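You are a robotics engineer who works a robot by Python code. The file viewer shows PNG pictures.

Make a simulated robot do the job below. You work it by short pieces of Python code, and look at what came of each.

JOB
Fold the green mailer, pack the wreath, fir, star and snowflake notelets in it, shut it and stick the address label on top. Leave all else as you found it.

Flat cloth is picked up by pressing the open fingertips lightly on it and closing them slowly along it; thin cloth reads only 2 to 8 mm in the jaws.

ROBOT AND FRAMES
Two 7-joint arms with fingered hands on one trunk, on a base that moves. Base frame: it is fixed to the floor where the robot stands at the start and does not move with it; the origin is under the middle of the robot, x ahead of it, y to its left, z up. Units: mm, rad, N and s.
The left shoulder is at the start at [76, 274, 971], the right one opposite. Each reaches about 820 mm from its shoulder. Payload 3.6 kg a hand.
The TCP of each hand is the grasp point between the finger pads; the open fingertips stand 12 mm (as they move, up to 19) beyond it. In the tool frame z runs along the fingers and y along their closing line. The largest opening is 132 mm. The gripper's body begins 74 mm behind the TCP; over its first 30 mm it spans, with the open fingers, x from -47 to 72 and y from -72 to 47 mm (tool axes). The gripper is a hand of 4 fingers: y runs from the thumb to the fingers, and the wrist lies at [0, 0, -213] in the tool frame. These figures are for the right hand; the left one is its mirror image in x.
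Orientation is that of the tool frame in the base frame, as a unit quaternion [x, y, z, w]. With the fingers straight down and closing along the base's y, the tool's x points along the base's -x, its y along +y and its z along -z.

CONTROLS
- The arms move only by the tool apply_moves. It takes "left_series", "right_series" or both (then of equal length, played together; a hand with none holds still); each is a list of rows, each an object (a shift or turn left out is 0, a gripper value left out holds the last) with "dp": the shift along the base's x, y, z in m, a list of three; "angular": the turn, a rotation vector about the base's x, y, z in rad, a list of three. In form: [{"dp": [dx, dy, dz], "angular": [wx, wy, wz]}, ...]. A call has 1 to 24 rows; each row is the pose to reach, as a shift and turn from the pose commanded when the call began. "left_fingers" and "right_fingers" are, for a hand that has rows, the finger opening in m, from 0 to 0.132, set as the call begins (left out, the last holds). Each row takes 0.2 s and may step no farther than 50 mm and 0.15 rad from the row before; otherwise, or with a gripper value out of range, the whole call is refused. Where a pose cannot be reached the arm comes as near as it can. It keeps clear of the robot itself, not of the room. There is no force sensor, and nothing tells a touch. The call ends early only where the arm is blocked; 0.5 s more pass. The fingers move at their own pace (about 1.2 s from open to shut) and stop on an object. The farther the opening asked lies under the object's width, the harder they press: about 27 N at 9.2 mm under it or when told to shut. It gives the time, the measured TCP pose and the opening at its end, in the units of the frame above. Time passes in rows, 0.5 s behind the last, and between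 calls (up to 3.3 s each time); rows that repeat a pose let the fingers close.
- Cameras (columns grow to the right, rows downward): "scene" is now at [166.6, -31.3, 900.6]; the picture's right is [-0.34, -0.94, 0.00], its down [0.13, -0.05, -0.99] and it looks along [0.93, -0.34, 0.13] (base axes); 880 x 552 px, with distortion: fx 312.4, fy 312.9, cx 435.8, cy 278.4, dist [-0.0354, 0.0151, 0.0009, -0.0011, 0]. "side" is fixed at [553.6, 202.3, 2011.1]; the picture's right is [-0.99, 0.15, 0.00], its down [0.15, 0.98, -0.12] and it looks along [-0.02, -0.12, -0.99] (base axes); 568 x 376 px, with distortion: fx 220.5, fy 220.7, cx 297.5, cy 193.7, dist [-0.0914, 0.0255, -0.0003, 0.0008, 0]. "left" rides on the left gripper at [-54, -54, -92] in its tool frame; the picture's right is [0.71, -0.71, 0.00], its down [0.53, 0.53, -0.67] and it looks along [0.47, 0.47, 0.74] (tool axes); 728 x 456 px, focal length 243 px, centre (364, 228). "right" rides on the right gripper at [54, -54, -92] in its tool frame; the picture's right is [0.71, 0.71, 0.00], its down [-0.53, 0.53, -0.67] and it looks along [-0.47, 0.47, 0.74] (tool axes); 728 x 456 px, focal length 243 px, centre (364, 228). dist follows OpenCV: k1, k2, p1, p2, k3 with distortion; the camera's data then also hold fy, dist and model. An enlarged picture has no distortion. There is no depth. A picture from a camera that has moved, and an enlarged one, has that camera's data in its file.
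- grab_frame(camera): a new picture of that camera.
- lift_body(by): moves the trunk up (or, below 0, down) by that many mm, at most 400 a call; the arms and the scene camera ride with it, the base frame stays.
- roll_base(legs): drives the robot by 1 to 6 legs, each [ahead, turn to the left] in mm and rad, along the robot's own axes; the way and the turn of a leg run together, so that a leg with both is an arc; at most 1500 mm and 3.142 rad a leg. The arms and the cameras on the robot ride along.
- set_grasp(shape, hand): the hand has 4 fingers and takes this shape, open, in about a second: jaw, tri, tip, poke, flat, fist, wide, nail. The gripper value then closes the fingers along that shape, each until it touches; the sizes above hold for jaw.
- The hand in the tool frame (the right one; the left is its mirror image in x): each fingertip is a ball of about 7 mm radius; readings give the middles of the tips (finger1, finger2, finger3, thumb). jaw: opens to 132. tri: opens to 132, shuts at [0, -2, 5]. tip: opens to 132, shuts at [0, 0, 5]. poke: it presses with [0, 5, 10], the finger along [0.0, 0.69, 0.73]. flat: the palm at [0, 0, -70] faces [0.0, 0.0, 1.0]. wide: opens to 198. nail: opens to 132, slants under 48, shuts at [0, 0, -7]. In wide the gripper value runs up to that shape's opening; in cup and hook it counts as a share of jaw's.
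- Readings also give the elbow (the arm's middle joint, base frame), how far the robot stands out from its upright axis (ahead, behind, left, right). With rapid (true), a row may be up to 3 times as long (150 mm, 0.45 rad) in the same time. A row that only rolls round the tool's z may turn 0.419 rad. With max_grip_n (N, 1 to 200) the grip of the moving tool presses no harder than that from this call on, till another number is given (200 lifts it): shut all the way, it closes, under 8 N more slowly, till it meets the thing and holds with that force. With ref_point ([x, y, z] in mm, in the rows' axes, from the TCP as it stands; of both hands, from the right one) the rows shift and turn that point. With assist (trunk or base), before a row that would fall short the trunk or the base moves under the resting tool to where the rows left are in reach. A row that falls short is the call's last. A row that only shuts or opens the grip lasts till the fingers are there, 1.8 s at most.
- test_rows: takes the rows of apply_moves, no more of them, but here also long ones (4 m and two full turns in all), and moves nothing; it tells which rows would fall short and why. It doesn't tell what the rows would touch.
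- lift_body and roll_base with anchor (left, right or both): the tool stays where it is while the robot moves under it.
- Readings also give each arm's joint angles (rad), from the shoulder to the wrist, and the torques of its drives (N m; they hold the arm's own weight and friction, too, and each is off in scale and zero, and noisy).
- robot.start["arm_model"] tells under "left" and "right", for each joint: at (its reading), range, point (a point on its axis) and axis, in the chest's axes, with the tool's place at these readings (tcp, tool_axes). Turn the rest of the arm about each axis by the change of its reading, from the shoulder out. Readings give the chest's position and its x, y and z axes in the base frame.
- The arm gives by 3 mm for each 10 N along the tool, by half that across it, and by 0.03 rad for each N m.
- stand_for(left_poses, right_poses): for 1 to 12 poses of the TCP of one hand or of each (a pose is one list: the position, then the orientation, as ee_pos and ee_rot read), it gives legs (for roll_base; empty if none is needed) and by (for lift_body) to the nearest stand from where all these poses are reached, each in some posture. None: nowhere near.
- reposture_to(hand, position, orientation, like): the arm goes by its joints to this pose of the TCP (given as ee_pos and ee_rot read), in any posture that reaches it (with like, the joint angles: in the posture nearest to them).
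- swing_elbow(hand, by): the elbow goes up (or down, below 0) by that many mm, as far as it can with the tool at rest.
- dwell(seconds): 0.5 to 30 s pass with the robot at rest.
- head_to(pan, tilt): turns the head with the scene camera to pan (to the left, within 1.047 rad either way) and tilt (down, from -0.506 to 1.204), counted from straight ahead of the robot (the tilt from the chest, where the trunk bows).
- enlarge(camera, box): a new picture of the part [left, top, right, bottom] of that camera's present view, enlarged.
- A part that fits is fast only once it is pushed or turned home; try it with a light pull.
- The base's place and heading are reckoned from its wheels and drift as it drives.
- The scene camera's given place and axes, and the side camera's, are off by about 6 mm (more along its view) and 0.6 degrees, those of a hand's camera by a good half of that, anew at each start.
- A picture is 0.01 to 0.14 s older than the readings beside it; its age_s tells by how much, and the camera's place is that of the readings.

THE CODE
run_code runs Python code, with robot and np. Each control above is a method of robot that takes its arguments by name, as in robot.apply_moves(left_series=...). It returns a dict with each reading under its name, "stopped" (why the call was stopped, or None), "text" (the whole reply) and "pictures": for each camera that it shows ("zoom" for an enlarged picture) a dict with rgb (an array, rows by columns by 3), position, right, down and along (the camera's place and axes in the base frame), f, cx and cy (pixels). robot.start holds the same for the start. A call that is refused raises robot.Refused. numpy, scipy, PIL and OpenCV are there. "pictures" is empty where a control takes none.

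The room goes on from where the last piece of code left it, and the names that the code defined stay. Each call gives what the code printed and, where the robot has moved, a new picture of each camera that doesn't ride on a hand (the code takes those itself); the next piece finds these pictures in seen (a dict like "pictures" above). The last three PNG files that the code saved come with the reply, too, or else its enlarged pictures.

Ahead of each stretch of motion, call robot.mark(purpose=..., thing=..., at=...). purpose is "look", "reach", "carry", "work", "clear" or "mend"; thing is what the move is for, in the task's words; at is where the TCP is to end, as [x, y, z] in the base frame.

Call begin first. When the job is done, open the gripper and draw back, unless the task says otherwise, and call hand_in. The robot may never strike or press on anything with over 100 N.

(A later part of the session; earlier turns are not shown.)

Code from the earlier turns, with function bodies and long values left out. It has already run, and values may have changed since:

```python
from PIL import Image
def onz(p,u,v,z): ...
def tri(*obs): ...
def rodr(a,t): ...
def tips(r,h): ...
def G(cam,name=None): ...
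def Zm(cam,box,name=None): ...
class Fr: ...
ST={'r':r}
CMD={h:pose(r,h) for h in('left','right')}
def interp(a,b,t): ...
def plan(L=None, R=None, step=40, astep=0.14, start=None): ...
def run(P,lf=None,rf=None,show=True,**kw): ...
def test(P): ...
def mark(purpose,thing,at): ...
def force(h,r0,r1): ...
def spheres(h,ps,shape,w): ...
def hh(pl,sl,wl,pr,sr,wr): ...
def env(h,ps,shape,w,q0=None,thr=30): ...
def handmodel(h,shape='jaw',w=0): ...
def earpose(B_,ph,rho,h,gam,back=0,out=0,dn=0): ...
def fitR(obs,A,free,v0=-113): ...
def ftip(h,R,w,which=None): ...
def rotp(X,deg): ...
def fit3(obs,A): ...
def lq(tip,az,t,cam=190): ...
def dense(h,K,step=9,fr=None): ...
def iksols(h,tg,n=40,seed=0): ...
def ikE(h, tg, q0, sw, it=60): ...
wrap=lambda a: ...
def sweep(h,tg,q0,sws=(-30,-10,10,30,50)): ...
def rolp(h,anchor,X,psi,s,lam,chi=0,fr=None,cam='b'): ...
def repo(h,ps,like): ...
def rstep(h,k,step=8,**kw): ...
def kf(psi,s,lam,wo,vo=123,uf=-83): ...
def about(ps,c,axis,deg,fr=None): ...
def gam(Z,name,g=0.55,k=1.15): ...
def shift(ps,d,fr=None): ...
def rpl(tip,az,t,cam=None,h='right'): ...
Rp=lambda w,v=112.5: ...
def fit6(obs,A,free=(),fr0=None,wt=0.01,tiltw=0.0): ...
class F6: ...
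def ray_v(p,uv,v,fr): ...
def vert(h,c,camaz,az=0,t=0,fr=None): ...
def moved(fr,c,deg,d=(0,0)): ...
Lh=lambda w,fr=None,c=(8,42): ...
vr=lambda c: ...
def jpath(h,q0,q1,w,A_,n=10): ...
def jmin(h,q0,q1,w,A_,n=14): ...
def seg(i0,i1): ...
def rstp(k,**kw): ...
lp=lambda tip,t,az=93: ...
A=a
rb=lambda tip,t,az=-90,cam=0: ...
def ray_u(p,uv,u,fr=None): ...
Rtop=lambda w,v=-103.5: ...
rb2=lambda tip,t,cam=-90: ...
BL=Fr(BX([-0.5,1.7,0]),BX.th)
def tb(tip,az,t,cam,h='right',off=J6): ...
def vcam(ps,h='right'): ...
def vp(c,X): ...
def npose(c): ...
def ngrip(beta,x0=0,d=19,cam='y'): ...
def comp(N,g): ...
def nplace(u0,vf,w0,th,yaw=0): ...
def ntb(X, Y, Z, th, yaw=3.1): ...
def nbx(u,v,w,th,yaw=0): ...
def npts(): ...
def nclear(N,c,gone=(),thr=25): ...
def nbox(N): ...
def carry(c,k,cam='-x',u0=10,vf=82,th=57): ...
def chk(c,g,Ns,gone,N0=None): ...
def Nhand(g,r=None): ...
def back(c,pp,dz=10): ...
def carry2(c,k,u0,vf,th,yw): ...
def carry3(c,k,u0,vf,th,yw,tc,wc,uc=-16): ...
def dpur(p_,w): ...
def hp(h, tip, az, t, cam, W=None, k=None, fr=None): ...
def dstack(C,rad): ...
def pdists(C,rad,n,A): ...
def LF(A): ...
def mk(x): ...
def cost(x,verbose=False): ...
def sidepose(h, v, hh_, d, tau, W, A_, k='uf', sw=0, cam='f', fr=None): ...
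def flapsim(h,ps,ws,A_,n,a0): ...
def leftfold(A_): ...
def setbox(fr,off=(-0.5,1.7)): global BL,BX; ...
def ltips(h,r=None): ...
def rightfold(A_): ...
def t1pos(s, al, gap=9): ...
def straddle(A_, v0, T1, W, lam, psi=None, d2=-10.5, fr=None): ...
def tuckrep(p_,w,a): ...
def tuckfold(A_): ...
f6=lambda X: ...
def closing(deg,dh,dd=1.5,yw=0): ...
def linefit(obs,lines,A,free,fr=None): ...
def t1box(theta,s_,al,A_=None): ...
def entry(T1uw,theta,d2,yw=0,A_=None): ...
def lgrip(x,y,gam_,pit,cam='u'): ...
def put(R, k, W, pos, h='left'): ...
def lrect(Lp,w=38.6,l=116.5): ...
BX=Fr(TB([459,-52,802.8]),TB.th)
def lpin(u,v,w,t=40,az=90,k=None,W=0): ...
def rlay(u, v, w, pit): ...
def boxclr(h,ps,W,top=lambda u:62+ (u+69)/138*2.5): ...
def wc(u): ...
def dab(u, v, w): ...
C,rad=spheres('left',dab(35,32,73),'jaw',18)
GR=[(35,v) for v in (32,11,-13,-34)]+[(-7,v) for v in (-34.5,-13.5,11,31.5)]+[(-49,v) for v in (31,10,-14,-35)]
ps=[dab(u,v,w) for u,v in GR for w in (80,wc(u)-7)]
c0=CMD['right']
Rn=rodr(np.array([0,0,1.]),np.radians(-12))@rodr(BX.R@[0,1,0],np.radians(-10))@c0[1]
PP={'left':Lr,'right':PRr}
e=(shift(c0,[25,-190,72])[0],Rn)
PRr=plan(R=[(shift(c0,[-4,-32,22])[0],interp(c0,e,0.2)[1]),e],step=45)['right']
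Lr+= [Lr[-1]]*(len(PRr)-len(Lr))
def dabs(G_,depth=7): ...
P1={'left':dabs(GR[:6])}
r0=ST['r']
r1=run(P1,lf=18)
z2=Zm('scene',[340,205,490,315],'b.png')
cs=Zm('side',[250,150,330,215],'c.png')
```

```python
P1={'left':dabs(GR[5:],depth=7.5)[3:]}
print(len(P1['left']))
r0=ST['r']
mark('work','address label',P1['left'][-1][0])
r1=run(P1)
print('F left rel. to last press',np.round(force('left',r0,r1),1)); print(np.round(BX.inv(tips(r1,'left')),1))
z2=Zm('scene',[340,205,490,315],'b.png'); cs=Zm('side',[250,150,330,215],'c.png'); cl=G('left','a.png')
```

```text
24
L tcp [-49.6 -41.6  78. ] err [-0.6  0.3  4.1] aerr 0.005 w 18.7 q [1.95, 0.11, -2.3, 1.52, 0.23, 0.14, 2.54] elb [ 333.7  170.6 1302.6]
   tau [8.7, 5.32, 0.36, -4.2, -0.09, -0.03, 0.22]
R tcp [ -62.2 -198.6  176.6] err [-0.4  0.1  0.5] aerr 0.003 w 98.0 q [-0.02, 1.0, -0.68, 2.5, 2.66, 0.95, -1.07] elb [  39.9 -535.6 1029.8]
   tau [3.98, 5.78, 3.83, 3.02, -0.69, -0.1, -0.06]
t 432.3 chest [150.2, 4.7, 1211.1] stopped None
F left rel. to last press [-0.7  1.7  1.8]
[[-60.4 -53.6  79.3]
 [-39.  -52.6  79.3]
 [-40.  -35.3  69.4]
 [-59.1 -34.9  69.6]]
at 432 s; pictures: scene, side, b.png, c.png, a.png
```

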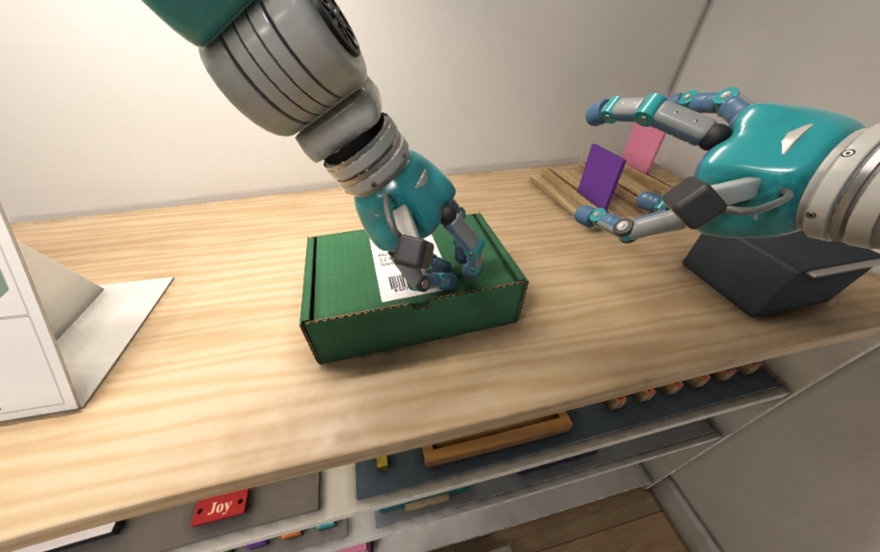

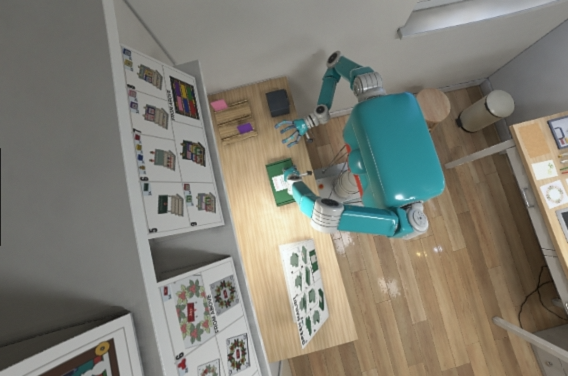

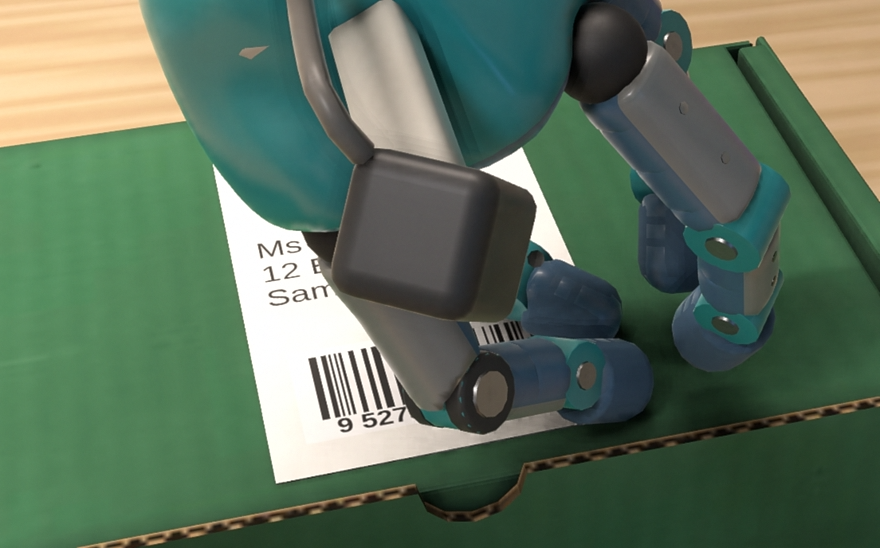

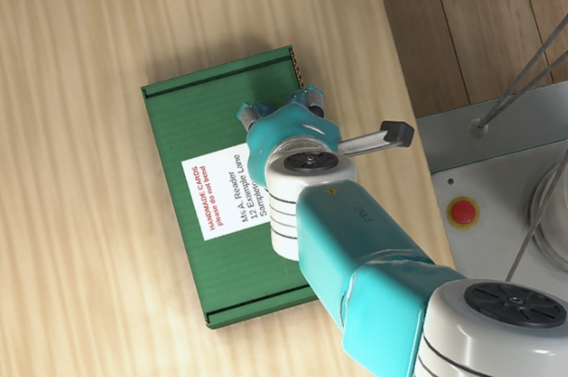

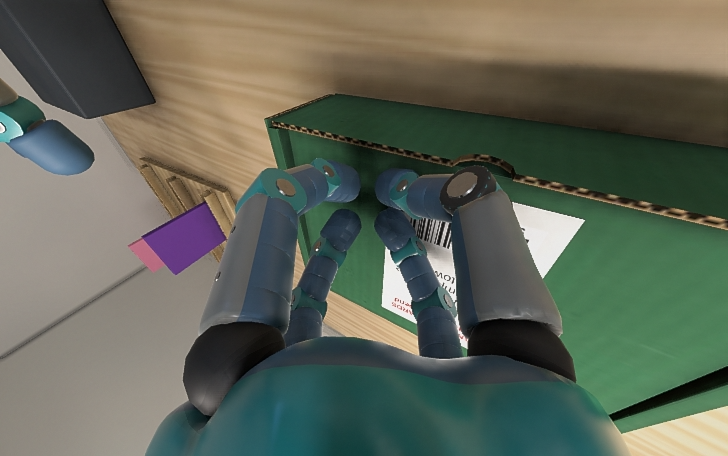

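```python
z2a=z2; csa=cs
cL=CMD['left']; P1={'left':[shift(cL,[0,3.5,0.5]),shift(cL,[0,7,0.5])]}
r0=ST['r']
mark('work','address label',P1['left'][-1][0])
r1=run(P1)
print('F left rel.',np.round(force('left',r0,r1),1)); print(np.round(BX.inv(tips(r1,'left')),1))
z2=Zm('scene',[340,205,490,315],'b.png'); cs=Zm('side',[250,150,330,215],'c.png'); cl=G('left','a.png')
import cv2
def trk(a,b,x,y,h=14,s=16):
    A_=cv2.cvtColor(a['rgb'],cv2.COLOR_RGB2GRAY).astype(np.float32); B_=cv2.cvtColor(b['rgb'],cv2.COLOR_RGB2GRAY).astype(np.float32)
    T=A_[y-h:y+h+1,x-h:x+h+1]; S=B_[y-h-s:y+h+s+1,x-h-s:x+h+s+1]; k=4
    M=cv2.matchTemplate(cv2.resize(S,None,fx=k,fy=k,interpolation=cv2.INTER_CUBIC),cv2.resize(T,None,fx=k,fy=k,interpolation=cv2.INTER_CUBIC),cv2.TM_CCOEFF_NORMED)
    _,m,_,l=cv2.minMaxLoc(M); return (l[0]/k-s,l[1]/k-s,round(m,2))
print('scene: label nearL',trk(z2a,z2,276,483),'box notch',trk(z2a,z2,420,492),'box backR',trk(z2a,z2,752,46))
print('side: label farR',trk(csa,cs,182,160,10,8),'farL',trk(csa,cs,204,240,10,8),'box backR',trk(csa,cs,141,89,10,8),'backL',trk(csa,cs,209,327,10,8),'frontR',trk(csa,cs,291,46,10,8))
```

```text
L tcp [-47.7 -38.   78.2] err [ 1.3 -3.1  3.8] aerr 0.008 w 17.4 q [1.94, 0.13, -2.3, 1.53, 0.23, 0.13, 2.53] elb [ 332.4  177.1 1299.7]
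   tau [8.29, 6.59, -1.5, -2.81, -0.24, 0.15, 0.2]
R tcp [ -62.3 -199.   176.6] err [-0.5 -0.3  0.5] aerr 0.003 w 98.0 q [-0.02, 1.0, -0.68, 2.5, 2.66, 0.95, -1.07] elb [  39.9 -535.6 1029.8]
   tau [4.38, 6.21, 4.04, 2.88, -0.68, -0.08, -0.08]
t 433.2 chest [150.1, 4.2, 1211.1] stopped None
F left rel. [ 0.8 -6.  -1.4]
[[-58.6 -49.9  79.6]
 [-37.2 -49.   79.5]
 [-37.3 -32.3  69.2]
 [-56.3 -32.1  70.1]]
scene: label nearL (-1.75, 0.0, 1.0) box notch (-1.75, 0.0, 0.99) box backR (-1.25, 0.0, 1.0)
side: label farR (0.0, 0.0, 1.0) farL (0.0, 0.0, 1.0) box backR (0.0, 0.0, 1.0) backL (0.0, 0.0, 1.0) frontR (0.0, 0.0, 1.0)
at 433 s; pictures: scene, side, b.png, c.png, a.png
```

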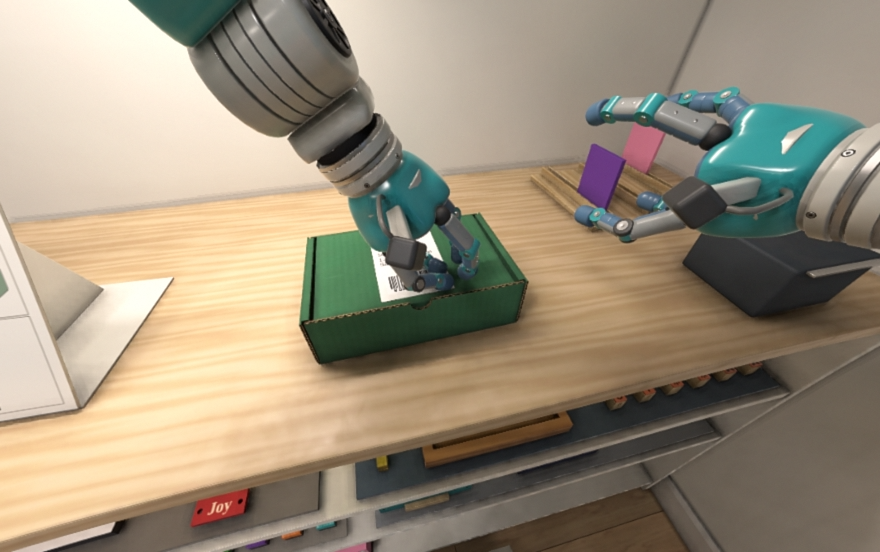

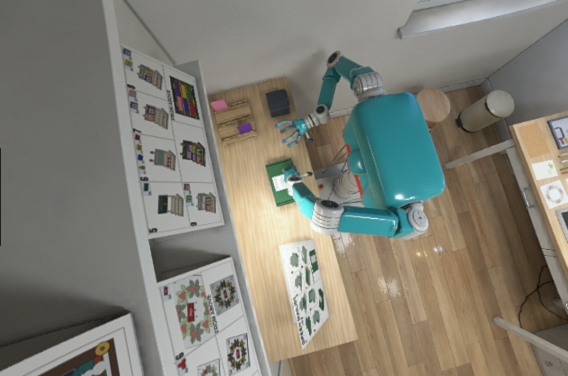

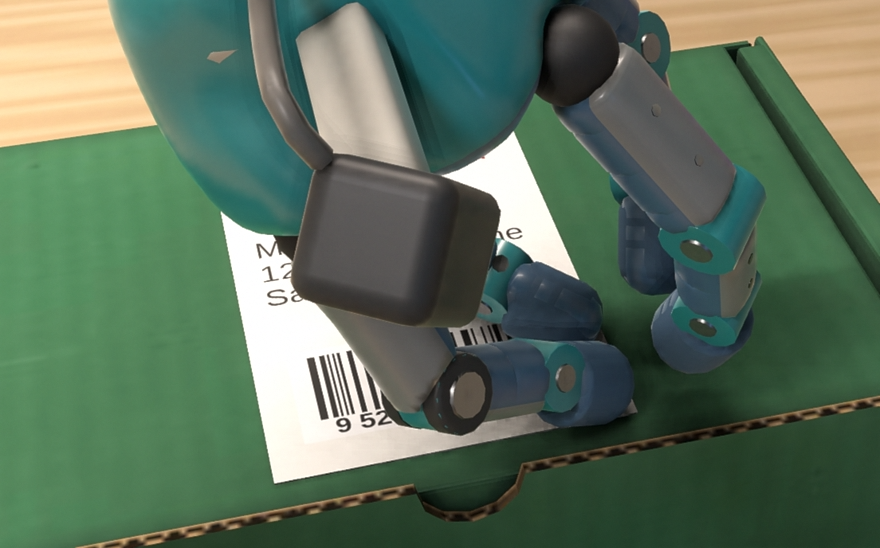

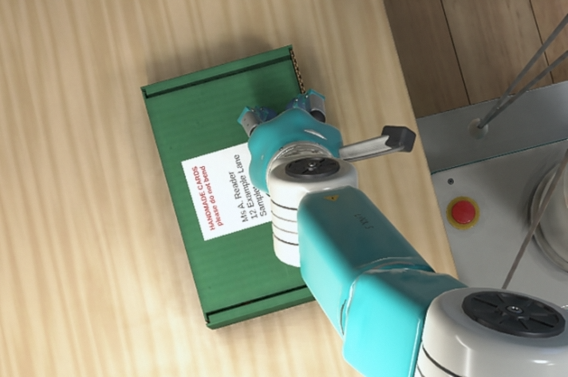

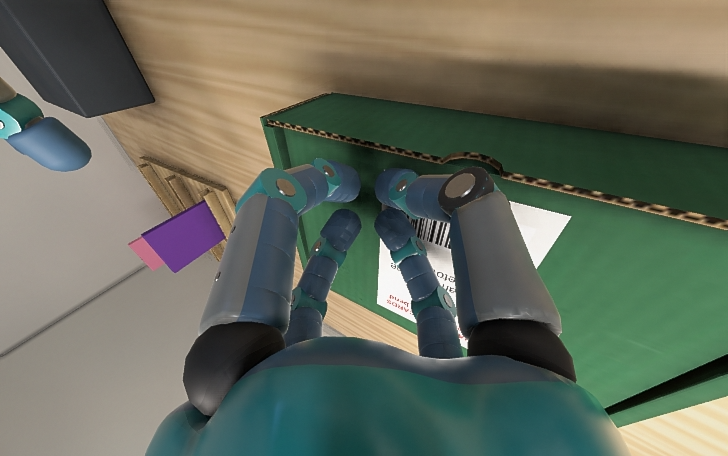

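```python
a_=np.array([-49,-28.]); b_=np.array([33,30.])
P1={'left':[dab(*(a_+(b_-a_)*s),wc((a_+(b_-a_)*s)[0])-7) for s in (0.15,0.35,0.57,0.8,1.0)]+[dab(35,33,80),dab(36,42,104)]}
env('left',P1['left'],'jaw',18)
mark('work','address label',P1['left'][-1][0])
r1=run(P1)
z2=Zm('scene',[340,205,490,315],'b.png'); cs=Zm('side',[250,150,330,215],'c.png'); cl=G('left','a.png')
print('scene: label nearL',trk(z2a,z2,276,483),'box notch',trk(z2a,z2,420,492),'box backR',trk(z2a,z2,752,46))
print('side: label farR',trk(csa,cs,182,160,10,8),'box backR',trk(csa,cs,141,89,10,8),'frontR',trk(csa,cs,291,46,10,8))
```

```text
left ik err 0.0 joint margins [1.05, 0.54, 0.2, 1.01, 2.65, 1.6, 0.49] {}
L tcp [ 35.4  34.4 113.5] err [-0.6 -0.6 -0.5] aerr 0.004 w 18.3 q [1.92, 0.32, -2.34, 1.41, 0.12, 0.39, 2.49] elb [ 344.5  235.6 1313.7]
   tau [12.68, 6.83, 2.01, -5.58, 0.03, 0.1, 0.18]
R tcp [ -61.5 -198.7  176.5] err [0.3 0.  0.4] aerr 0.003 w 98.0 q [-0.02, 1.0, -0.69, 2.5, 2.66, 0.95, -1.07] elb [  39.9 -535.6 1029.8]
   tau [4.26, 6.12, 3.78, 2.96, -0.63, -0.05, -0.09]
t 435.1 chest [151.8, 5.3, 1212.2] stopped None
scene: label nearL (-8.25, -8.5, 0.5) box notch (16.0, -1.75, 0.57) box backR (-16.0, -8.5, 0.51)
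side: label farR (-8.0, 7.75, 0.99) box backR (-6.75, 8.0, 0.85) frontR (-1.5, 6.0, 0.98)
at 435 s; pictures: scene, side, b.png, c.png, a.png
```

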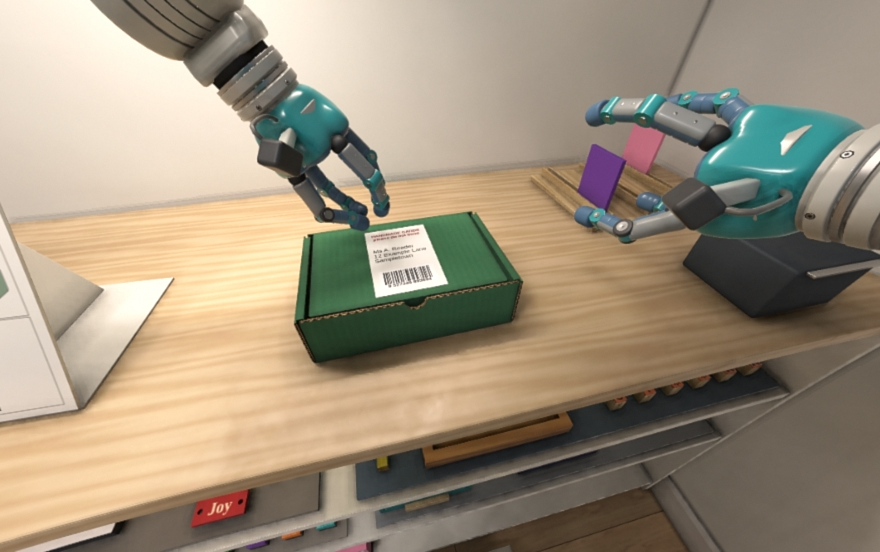

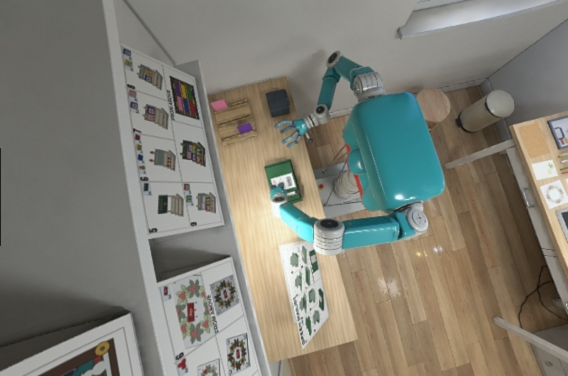

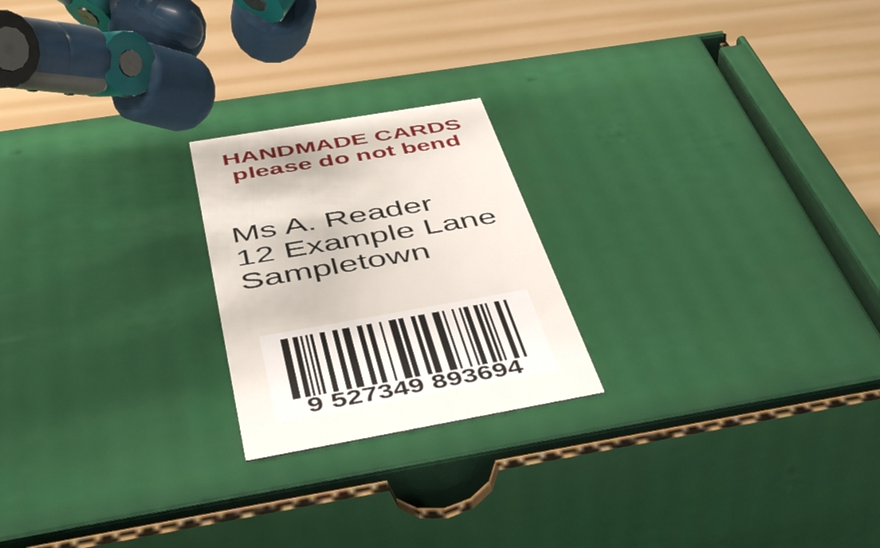

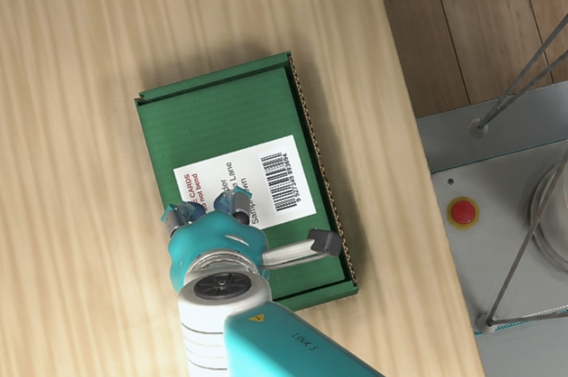

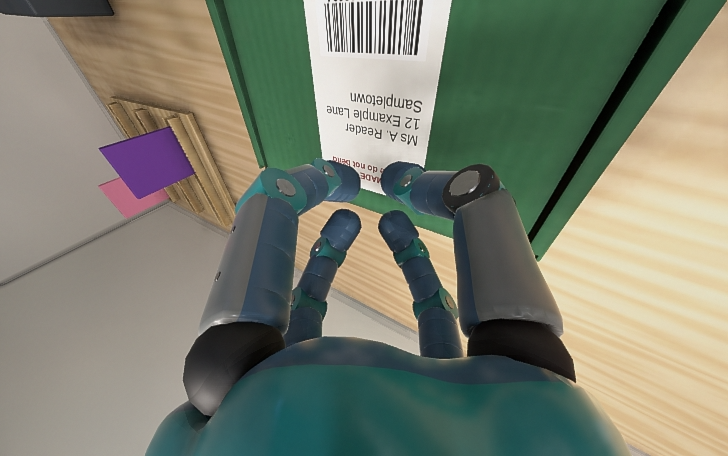

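```python
za=Zm('side',[264,155,296,175],'a.png'); zb=Zm('scene',[440,200,530,300],'b.png'); zc=Zm('scene',[285,220,375,340],'c.png')
print(A)
```

```text
{'B': 89, 'lid': 92.5, 'F': 90, 'eFL': 90, 'eFR': 90, 'eBR': 90, 'dR': 104, 'dL': 99, 'eBL': 90, 'oL': 90, 'sL': 90, 'iL': 90, 'oR': 90, 'sR': 90, 'iR': 90, 'tuck': 90}
at 435 s; pictures: a.png, b.png, c.png
```

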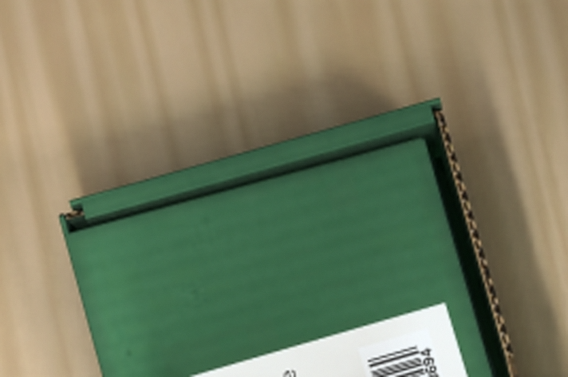

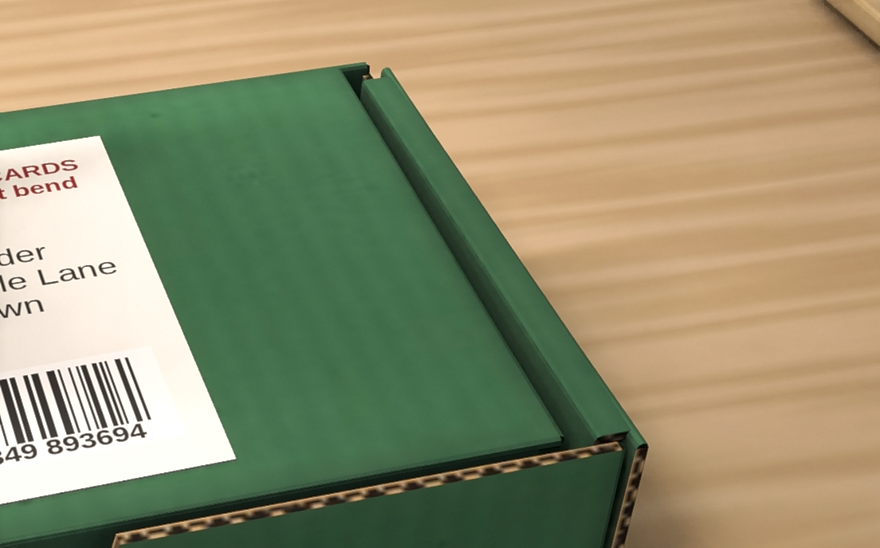

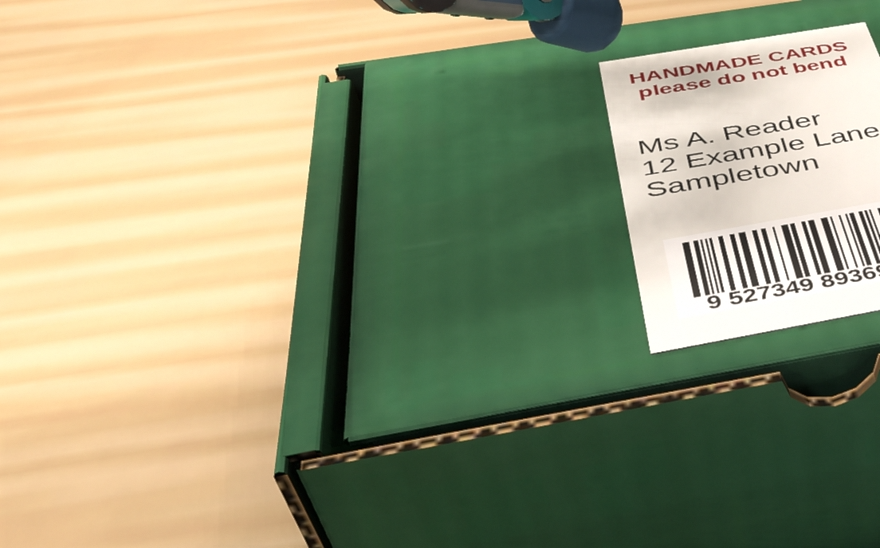

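```python
o=lambda p,x,y,w: BX.inv(onz(p,x,y,BX([0,0,w])[2]))[:2]
for nm,(b_,a_,w) in dict(labelNL=((276,483),(245,460),62),notchL=((415,486),(387,482),64.5),notchR=((525,464),(497,459),64.5),backwallR=((750,43),(724,33),65),sidewallR=((762,38),(742,36),66)).items():
    B_=o(z2a,*b_,w); A_=o(z2,*a_,w); print(nm,np.round(B_,1),np.round(A_,1),np.round(A_-B_,1))
for nm,(b_,a_,w) in dict(labelFR=((181.5,159.5),(173.3,167.5),64),frontR=((291.5,45.5),(290,51.5),64),frontL=((361,286.5),(358.5,289.5),64)).items():
    B_=o(csa,*b_,w); A_=o(cs,*a_,w); print(nm,np.round(B_,1),np.round(A_,1),np.round(A_-B_,1))
for nm,(p,x,y,w) in dict(sideR_back=(za,71,200,66),sideR_front=(za,439,98,66),backwall_R=(za,60,215,65),lid_frontR=(za,424,139,62),frontwall_R=(za,438,110,65),lid_backR=(za,68,231,65)).items(): print(nm,np.round(o(p,x,y,w),1))
print('left:',[np.round(o(zc,x,y,w),1) for x,y,w in ((320,76,66),(338,66,65),(276,477,66),(298,463,65),(346,440,62))])
print('right:',[np.round(o(zb,x,y,w),1) for x,y,w in ((390,68,66),(368,64,65),(648,449,66),(622,444,65),(563,441,62))])
```

```text
labelNL [-64.7  35.8] [-55.7  41.1] [9.  5.3]
notchL [-74.6   9.5] [-71.2  14.5] [3.4 5. ]
notchR [-74.  -12.7] [-70.3  -7.7] [3.8 4.9]
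backwallR [  67.9 -109.5] [  75.9 -104.6] [8.  4.9]
sidewallR [  68.  -112.9] [  71.5 -108.2] [3.5 4.7]
labelFR [ 49.9 -39.2] [ 59. -34.] [9.1 5.2]
frontR [ -75.3 -115.4] [ -72.5 -110.3] [2.8 5.1]
frontL [-76.7 117.1] [-73.8 119.1] [2.9 2. ]
sideR_back [  71.3 -109.7]
sideR_front [ -72.8 -110.6]
backwall_R [  76.8 -105.5]
lid_frontR [-63.3 -97.8]
frontwall_R [ -71.3 -106.4]
lid_backR [ 75.4 -98.7]
left: [array([ 68.8, 117.9]), array([ 74.3, 113.8]), array([-76.4, 116.5]), array([-72.7, 112.9]), array([-65.8, 104.8])]
right: [array([  71.1, -108.9]), array([  76. , -104.8]), array([ -74.7, -109.3]), array([ -71.2, -105.8]), array([-64.7, -97. ])]
at 435 s; pictures: none, as the robot has not moved
```

```python
z2b=z2; csb=cs
dp_=11
P1={'left':[dab(47,55,92),dab(53,61,81),dab(53,61,wc(53)-5),dab(53,61,wc(53)-dp_),dab(48.5,61,wc(48)-dp_),dab(44,61,wc(44)-dp_),dab(40,61,wc(40)-dp_)]}
env('left',P1['left'],'jaw',18)
r0=ST['r']
mark('mend','green mailer lid',P1['left'][-1][0])
r1=run(P1)
print('F left',np.round(force('left',r0,r1),1)); print(np.round(BX.inv(tips(r1,'left')),1))
z2=Zm('scene',[340,205,490,315],'b.png'); za=Zm('side',[264,155,296,175],'a.png'); cs=Zm('side',[250,150,330,215],'c.png')
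```

```text
left ik err 0.2 joint margins [1.11, 0.71, 0.22, 1.16, 2.76, 1.58, 0.54] {}
L tcp [43.  53.9 79.1] err [ 3.  -0.1  6.8] aerr 0.013 w 17.5 q [1.82, 0.33, -2.34, 1.36, 0.1, 0.37, 2.43] elb [ 350.3  248.9 1285. ]
   tau [6.88, 2.85, -0.36, -0.64, -0.27, 1.08, 0.28]
R tcp [ -62.2 -198.6  176.6] err [-0.4  0.1  0.5] aerr 0.003 w 98.0 q [-0.02, 1.0, -0.69, 2.5, 2.66, 0.95, -1.07] elb [  38.6 -536.9 1027.8]
   tau [4.44, 6.24, 3.81, 3.11, -0.7, -0.1, -0.07]
t 437.0 chest [150.8, 6.1, 1210.9] stopped None
F left [ 5.1  0.1 10.9]
[[32.2 41.9 80.3]
 [53.6 43.  80.5]
 [52.1 60.5 70.9]
 [33.6 60.3 72.6]]
at 437 s; pictures: scene, side, b.png, a.png, c.png
```

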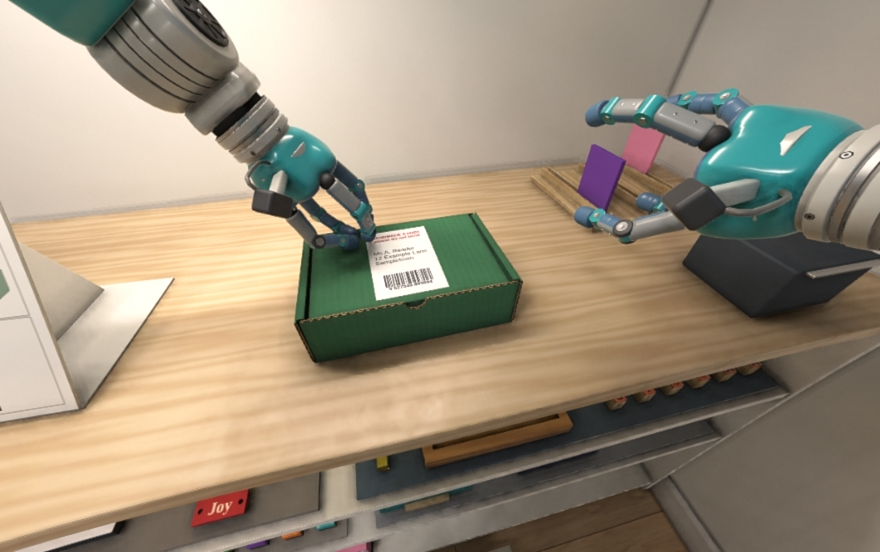

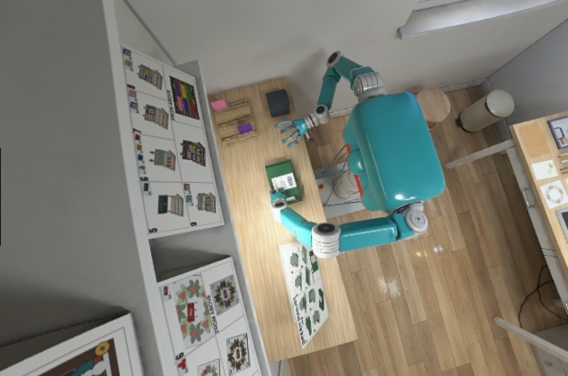

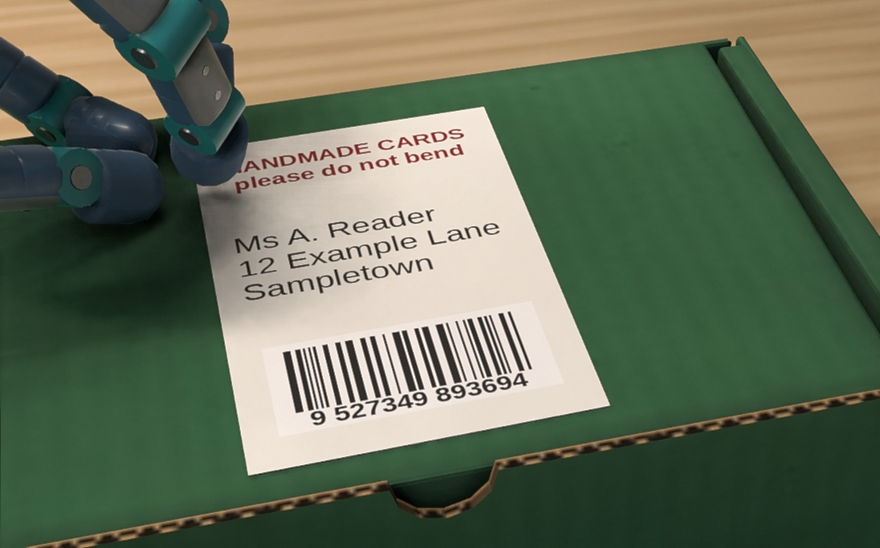

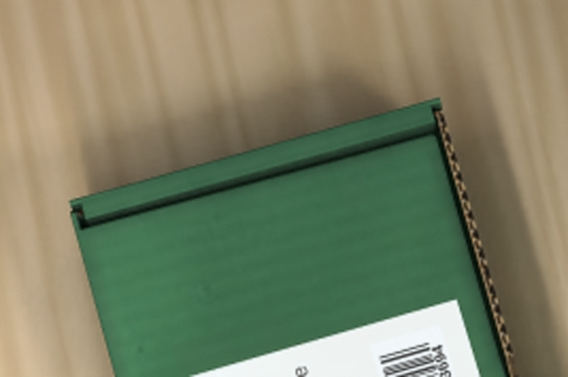

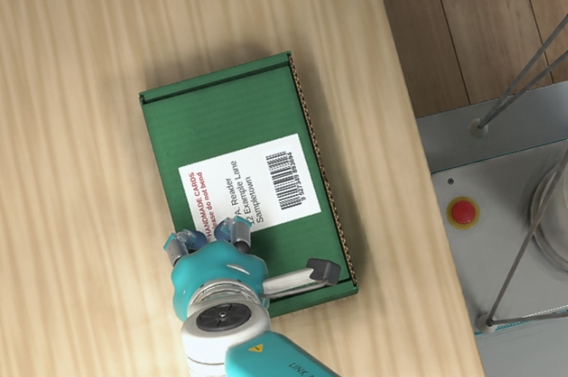

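```python
def meas(z2,pts):
    return {k:np.round(o(z2,*v),1).tolist() for k,v in pts.items()}
print(meas(z2,dict(labelNL=(248,475,62),notchL=(388,482,64.5),backwallR=(730,40,65),sidewallR=(742,36,66))))
P1={'left':[dab(40.5,61,wc(40)-4),dab(42,61,wc(40)+6),dab(40,68,104)]}
mark('clear','green mailer',P1['left'][-1][0])
r1=run(P1)
z2=Zm('scene',[340,205,490,315],'b.png'); za=Zm('side',[264,155,296,175],'a.png'); cs=Zm('side',[250,150,330,215],'c.png')
```

```text
{'labelNL': [-60.3, 40.9], 'notchL': [-71.5, 14.3], 'backwallR': [72.0, -105.3], 'sidewallR': [71.6, -108.6]}
L tcp [ 39.8  59.2 114.2] err [-0.2 -1.9  0.2] aerr 0.005 w 19.1 q [1.9, 0.38, -2.35, 1.44, 0.11, 0.4, 2.44] elb [ 347.7  255.5 1316.2]
   tau [12.36, 6.23, 2.12, -5.39, 0.04, 0.07, 0.26]
R tcp [ -61.7 -198.7  176.6] err [0.1 0.  0.5] aerr 0.003 w 98.0 q [-0.02, 1.0, -0.69, 2.5, 2.66, 0.95, -1.07] elb [  41.5 -536.9 1030.3]
   tau [4.34, 6.04, 3.79, 2.88, -0.63, -0.06, -0.09]
t 438.1 chest [152.1, 4.7, 1211.2] stopped None
at 438 s; pictures: scene, side, b.png, a.png, c.png
```

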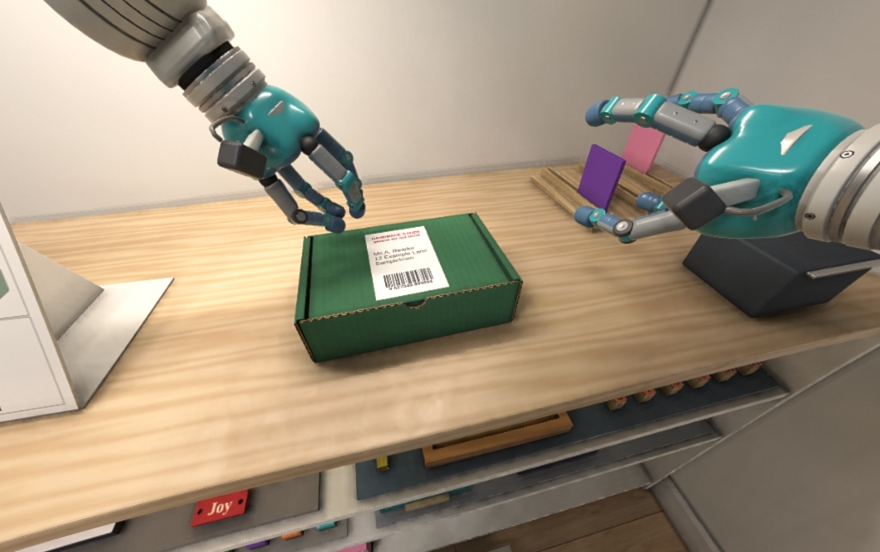

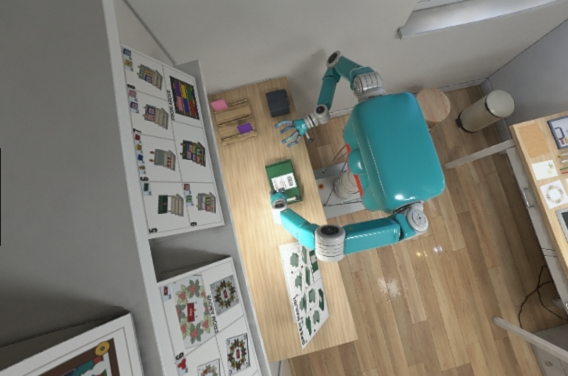

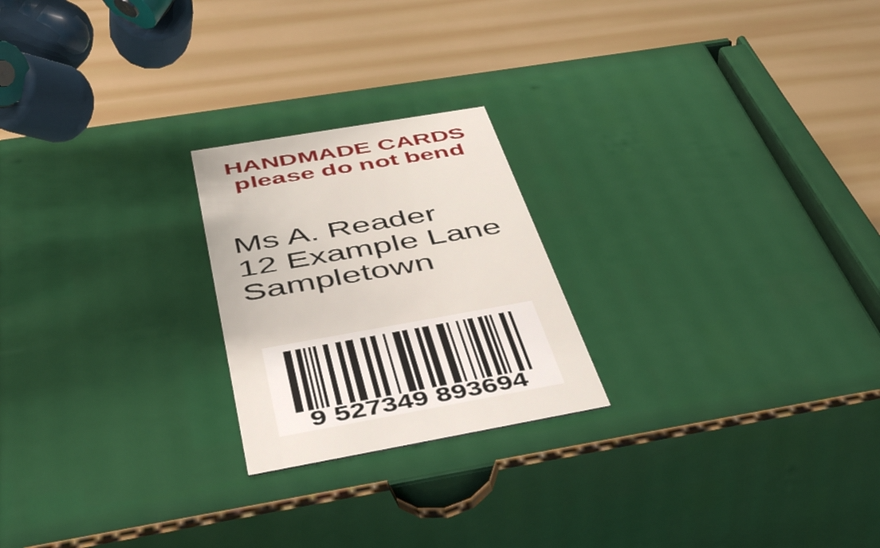

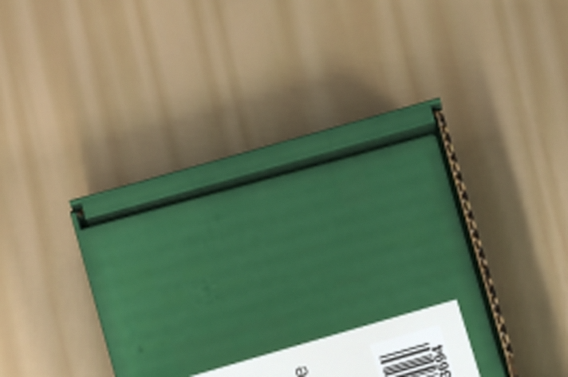

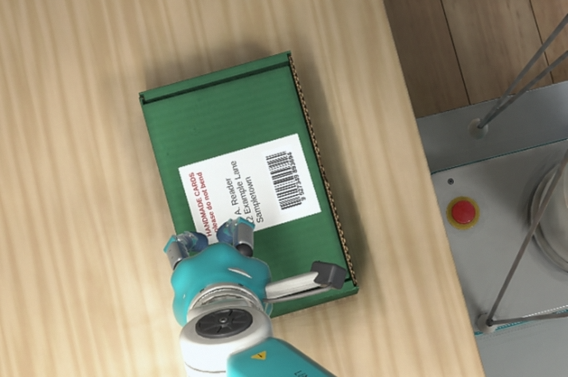

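```python
for tip,t in (([10,110,200],30),([0,120,210],35),([20,100,210],30),([-20,130,200],30)):
    Pp=plan(L=[shift(CMD['left'],[-3,8,35]),lpin(*tip,t)],step=45)
    print(tip,t,len(Pp['left']),[float(boxclr('left',p_,min(90,18+22*(i+2)))[0]) for i,p_ in enumerate(Pp['left'])]); env('left',Pp['left'],'jaw',90,thr=150); test(Pp)
print(boxclr('left',CMD['left'],70))
```

```text
[10, 110, 200] 30 3 [59.3, 83.4, 113.6]
left ik err 0.0 joint margins [0.82, 0.84, 0.16, 0.77, 2.75, 1.58, 0.54] {'table': '122@0 f311', 'card': '107@1 wrist'}
every row is in reach
left fingertips at the last pose, as now bent (base frame): [[587.0, 101.0, 1009.0], [608.0, 104.0, 1009.0], [607.0, 123.0, 997.0], [583.0, 120.0, 996.0]]
[0, 120, 210] 35 4 [59.3, 76.5, 98.3, 123.0]
left ik err 0.0 joint margins [0.86, 0.84, 0.21, 0.69, 2.75, 1.58, 0.54] {'table': '122@0 f311', 'card': '100@2 wrist'}
every row is in reach
left fingertips at the last pose, as now bent (base frame): [[576.0, 110.0, 1019.0], [597.0, 113.0, 1019.0], [596.0, 132.0, 1006.0], [572.0, 128.0, 1005.0]]
[20, 100, 210] 30 3 [59.3, 88.2, 121.4]
left ik err 0.0 joint margins [0.81, 0.84, 0.17, 0.82, 2.75, 1.54, 0.53] {'table': '122@0 f311', 'card': '108@0 wrist'}
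every row is in reach
left fingertips at the last pose, as now bent (base frame): [[599.0, 92.0, 1019.0], [620.0, 95.0, 1019.0], [619.0, 115.0, 1007.0], [594.0, 112.0, 1006.0]]
[-20, 130, 200] 30 4 [59.3, 74.2, 95.5, 120.4]
left ik err 0.0 joint margins [0.79, 0.84, 0.14, 0.61, 2.75, 1.58, 0.54] {'table': '122@0 f311', 'card': '105@1 wrist'}
every row is in reach
left fingertips at the last pose, as now bent (base frame): [[555.0, 117.0, 1009.0], [576.0, 120.0, 1009.0], [575.0, 140.0, 997.0], [551.0, 137.0, 996.0]]
(np.float64(22.8), 'f311', array([69., 84., 95.]))
at 438 s; pictures: scene, side
```

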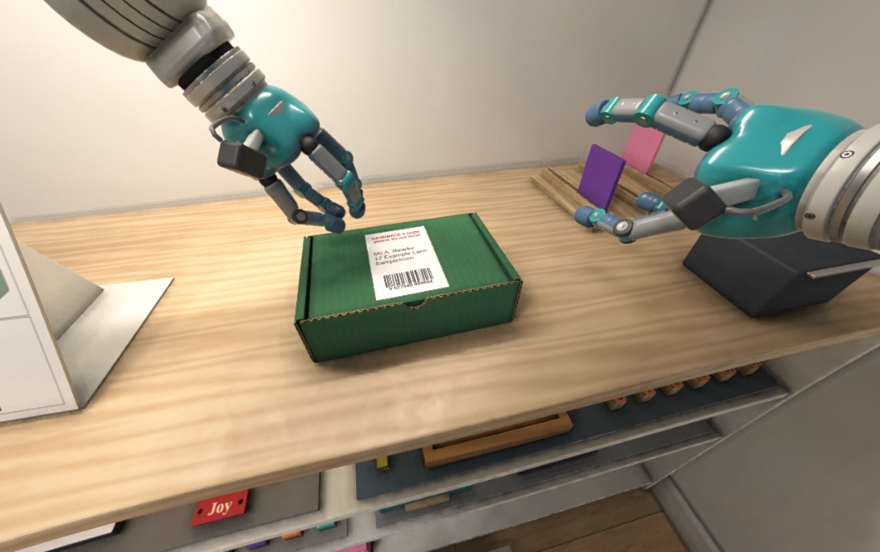

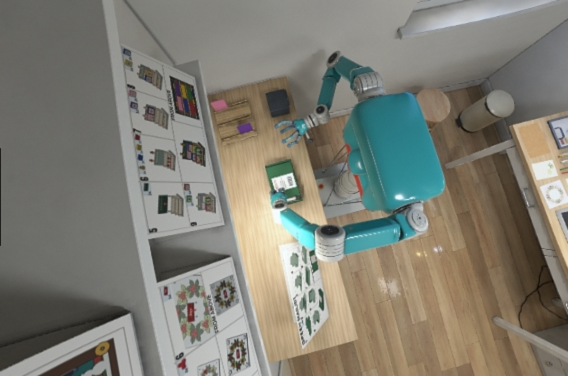

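```python
Pp=plan(L=[shift(CMD['left'],[-5,8,35]),lpin(-10,130,210,32)],step=45)
env('left',Pp['left'],'jaw',95,thr=150)
mark('clear','green mailer',Pp['left'][-1][0])
r1=run(Pp,lf=95)
z2=Zm('scene',[280,195,540,375],'b.png'); cs=Zm('side',[250,150,330,215],'c.png'); za=Zm('side',[200,70,330,160],'a.png')
```

```text
left ik err 0.0 joint margins [0.81, 0.84, 0.16, 0.65, 2.75, 1.59, 0.54] {'table': '121@0 f311', 'card': '103@1 wrist'}
L tcp [-10.4 134.6 214.4] err [ 0.1  0.7 -0. ] aerr 0.002 w 94.3 q [2.17, 0.72, -2.41, 1.87, 0.1, 0.38, 2.4] elb [ 294.2  333.5 1415.1]
   tau [10.46, 4.02, 2.17, -5.21, 0.09, 0.11, 0.26]
R tcp [ -61.5 -198.8  176.2] err [ 0.3 -0.1  0.1] aerr 0.003 w 98.0 q [-0.02, 1.0, -0.69, 2.5, 2.66, 0.95, -1.07] elb [  41.5 -536.9 1030.3]
   tau [4.61, 6.36, 3.89, 3.33, -0.67, -0.09, -0.11]
t 439.6 chest [152.3, 4.5, 1211.3] stopped None
at 440 s; pictures: scene, side, b.png, c.png, a.png
```

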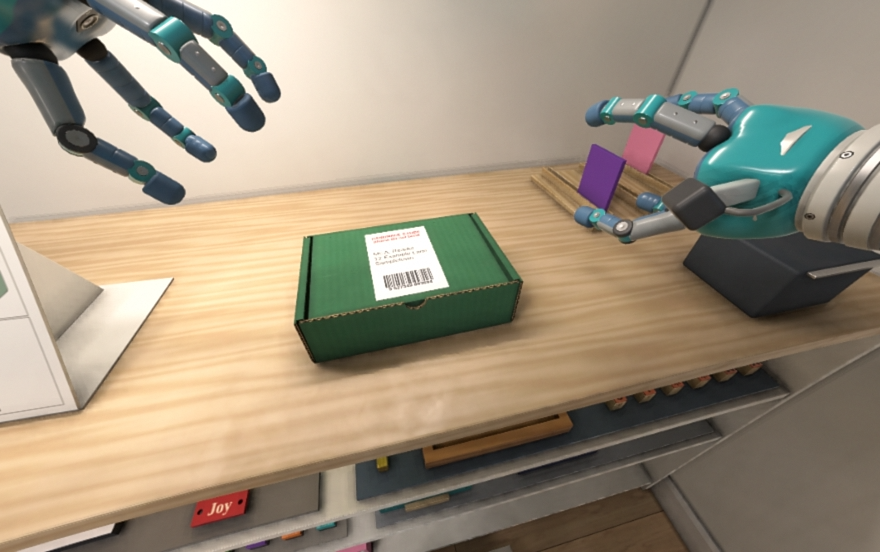

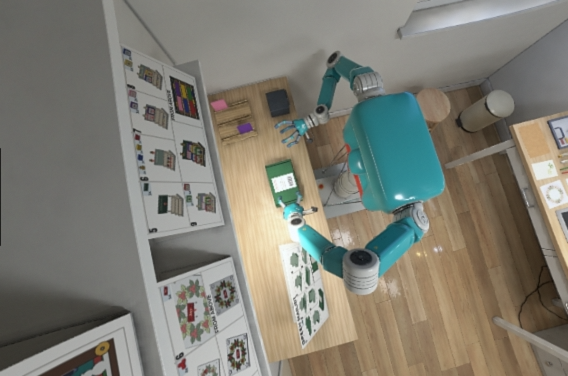

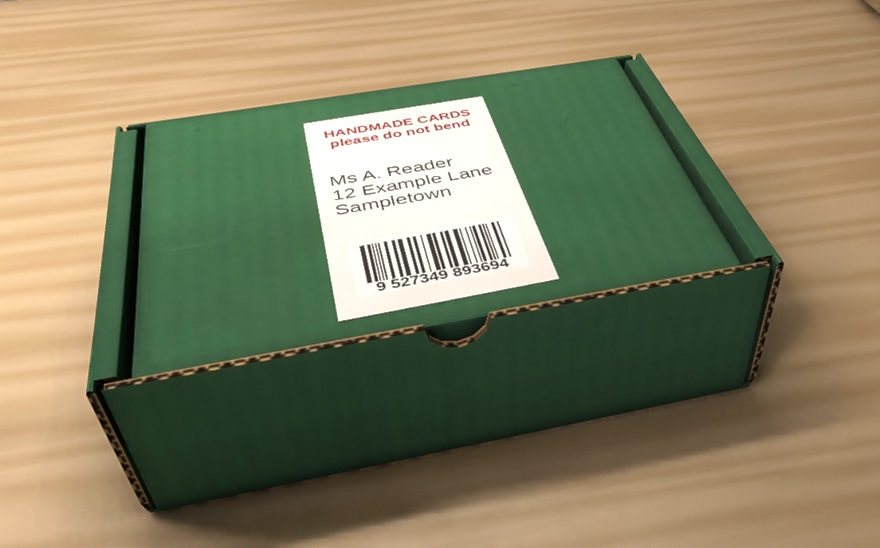

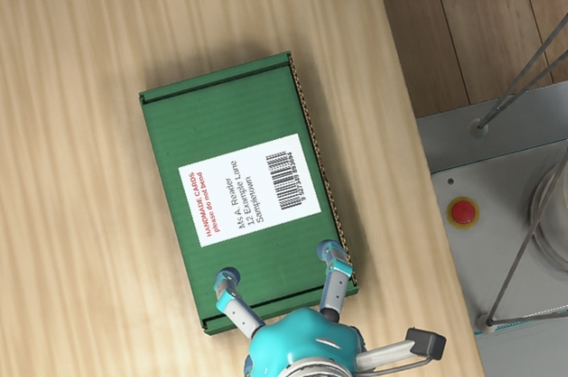

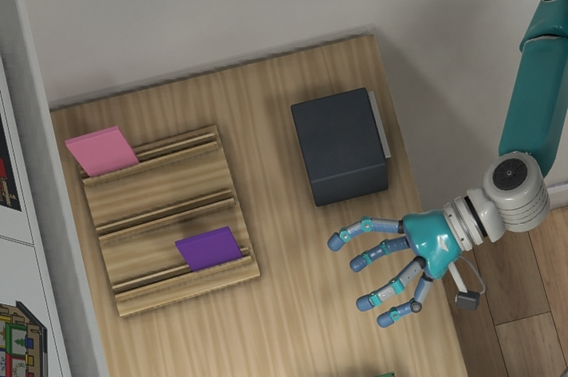

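```python
s0=robot.start['pictures']['side']['rgb']; s1=robot.grab_frame(camera='side')['pictures']['side']['rgb']
im=np.hstack([s0[60:376,190:380],s1[60:376,190:380]])
Image.fromarray(cv2.resize(im,None,fx=3,fy=3,interpolation=cv2.INTER_CUBIC)).save('a.png')
```

```text
at 440 s; pictures: a.png
```

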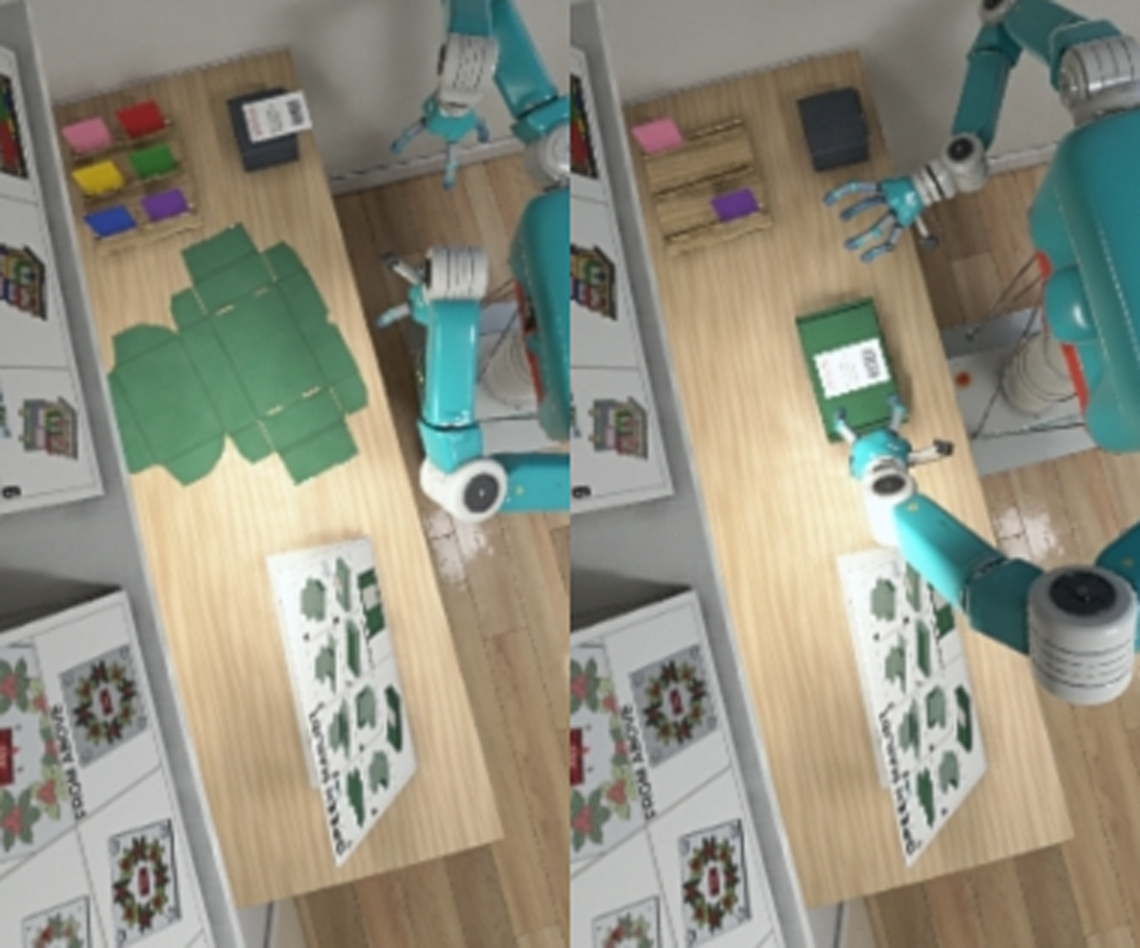

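Request:
hand_in()

```text
Handed in.
```

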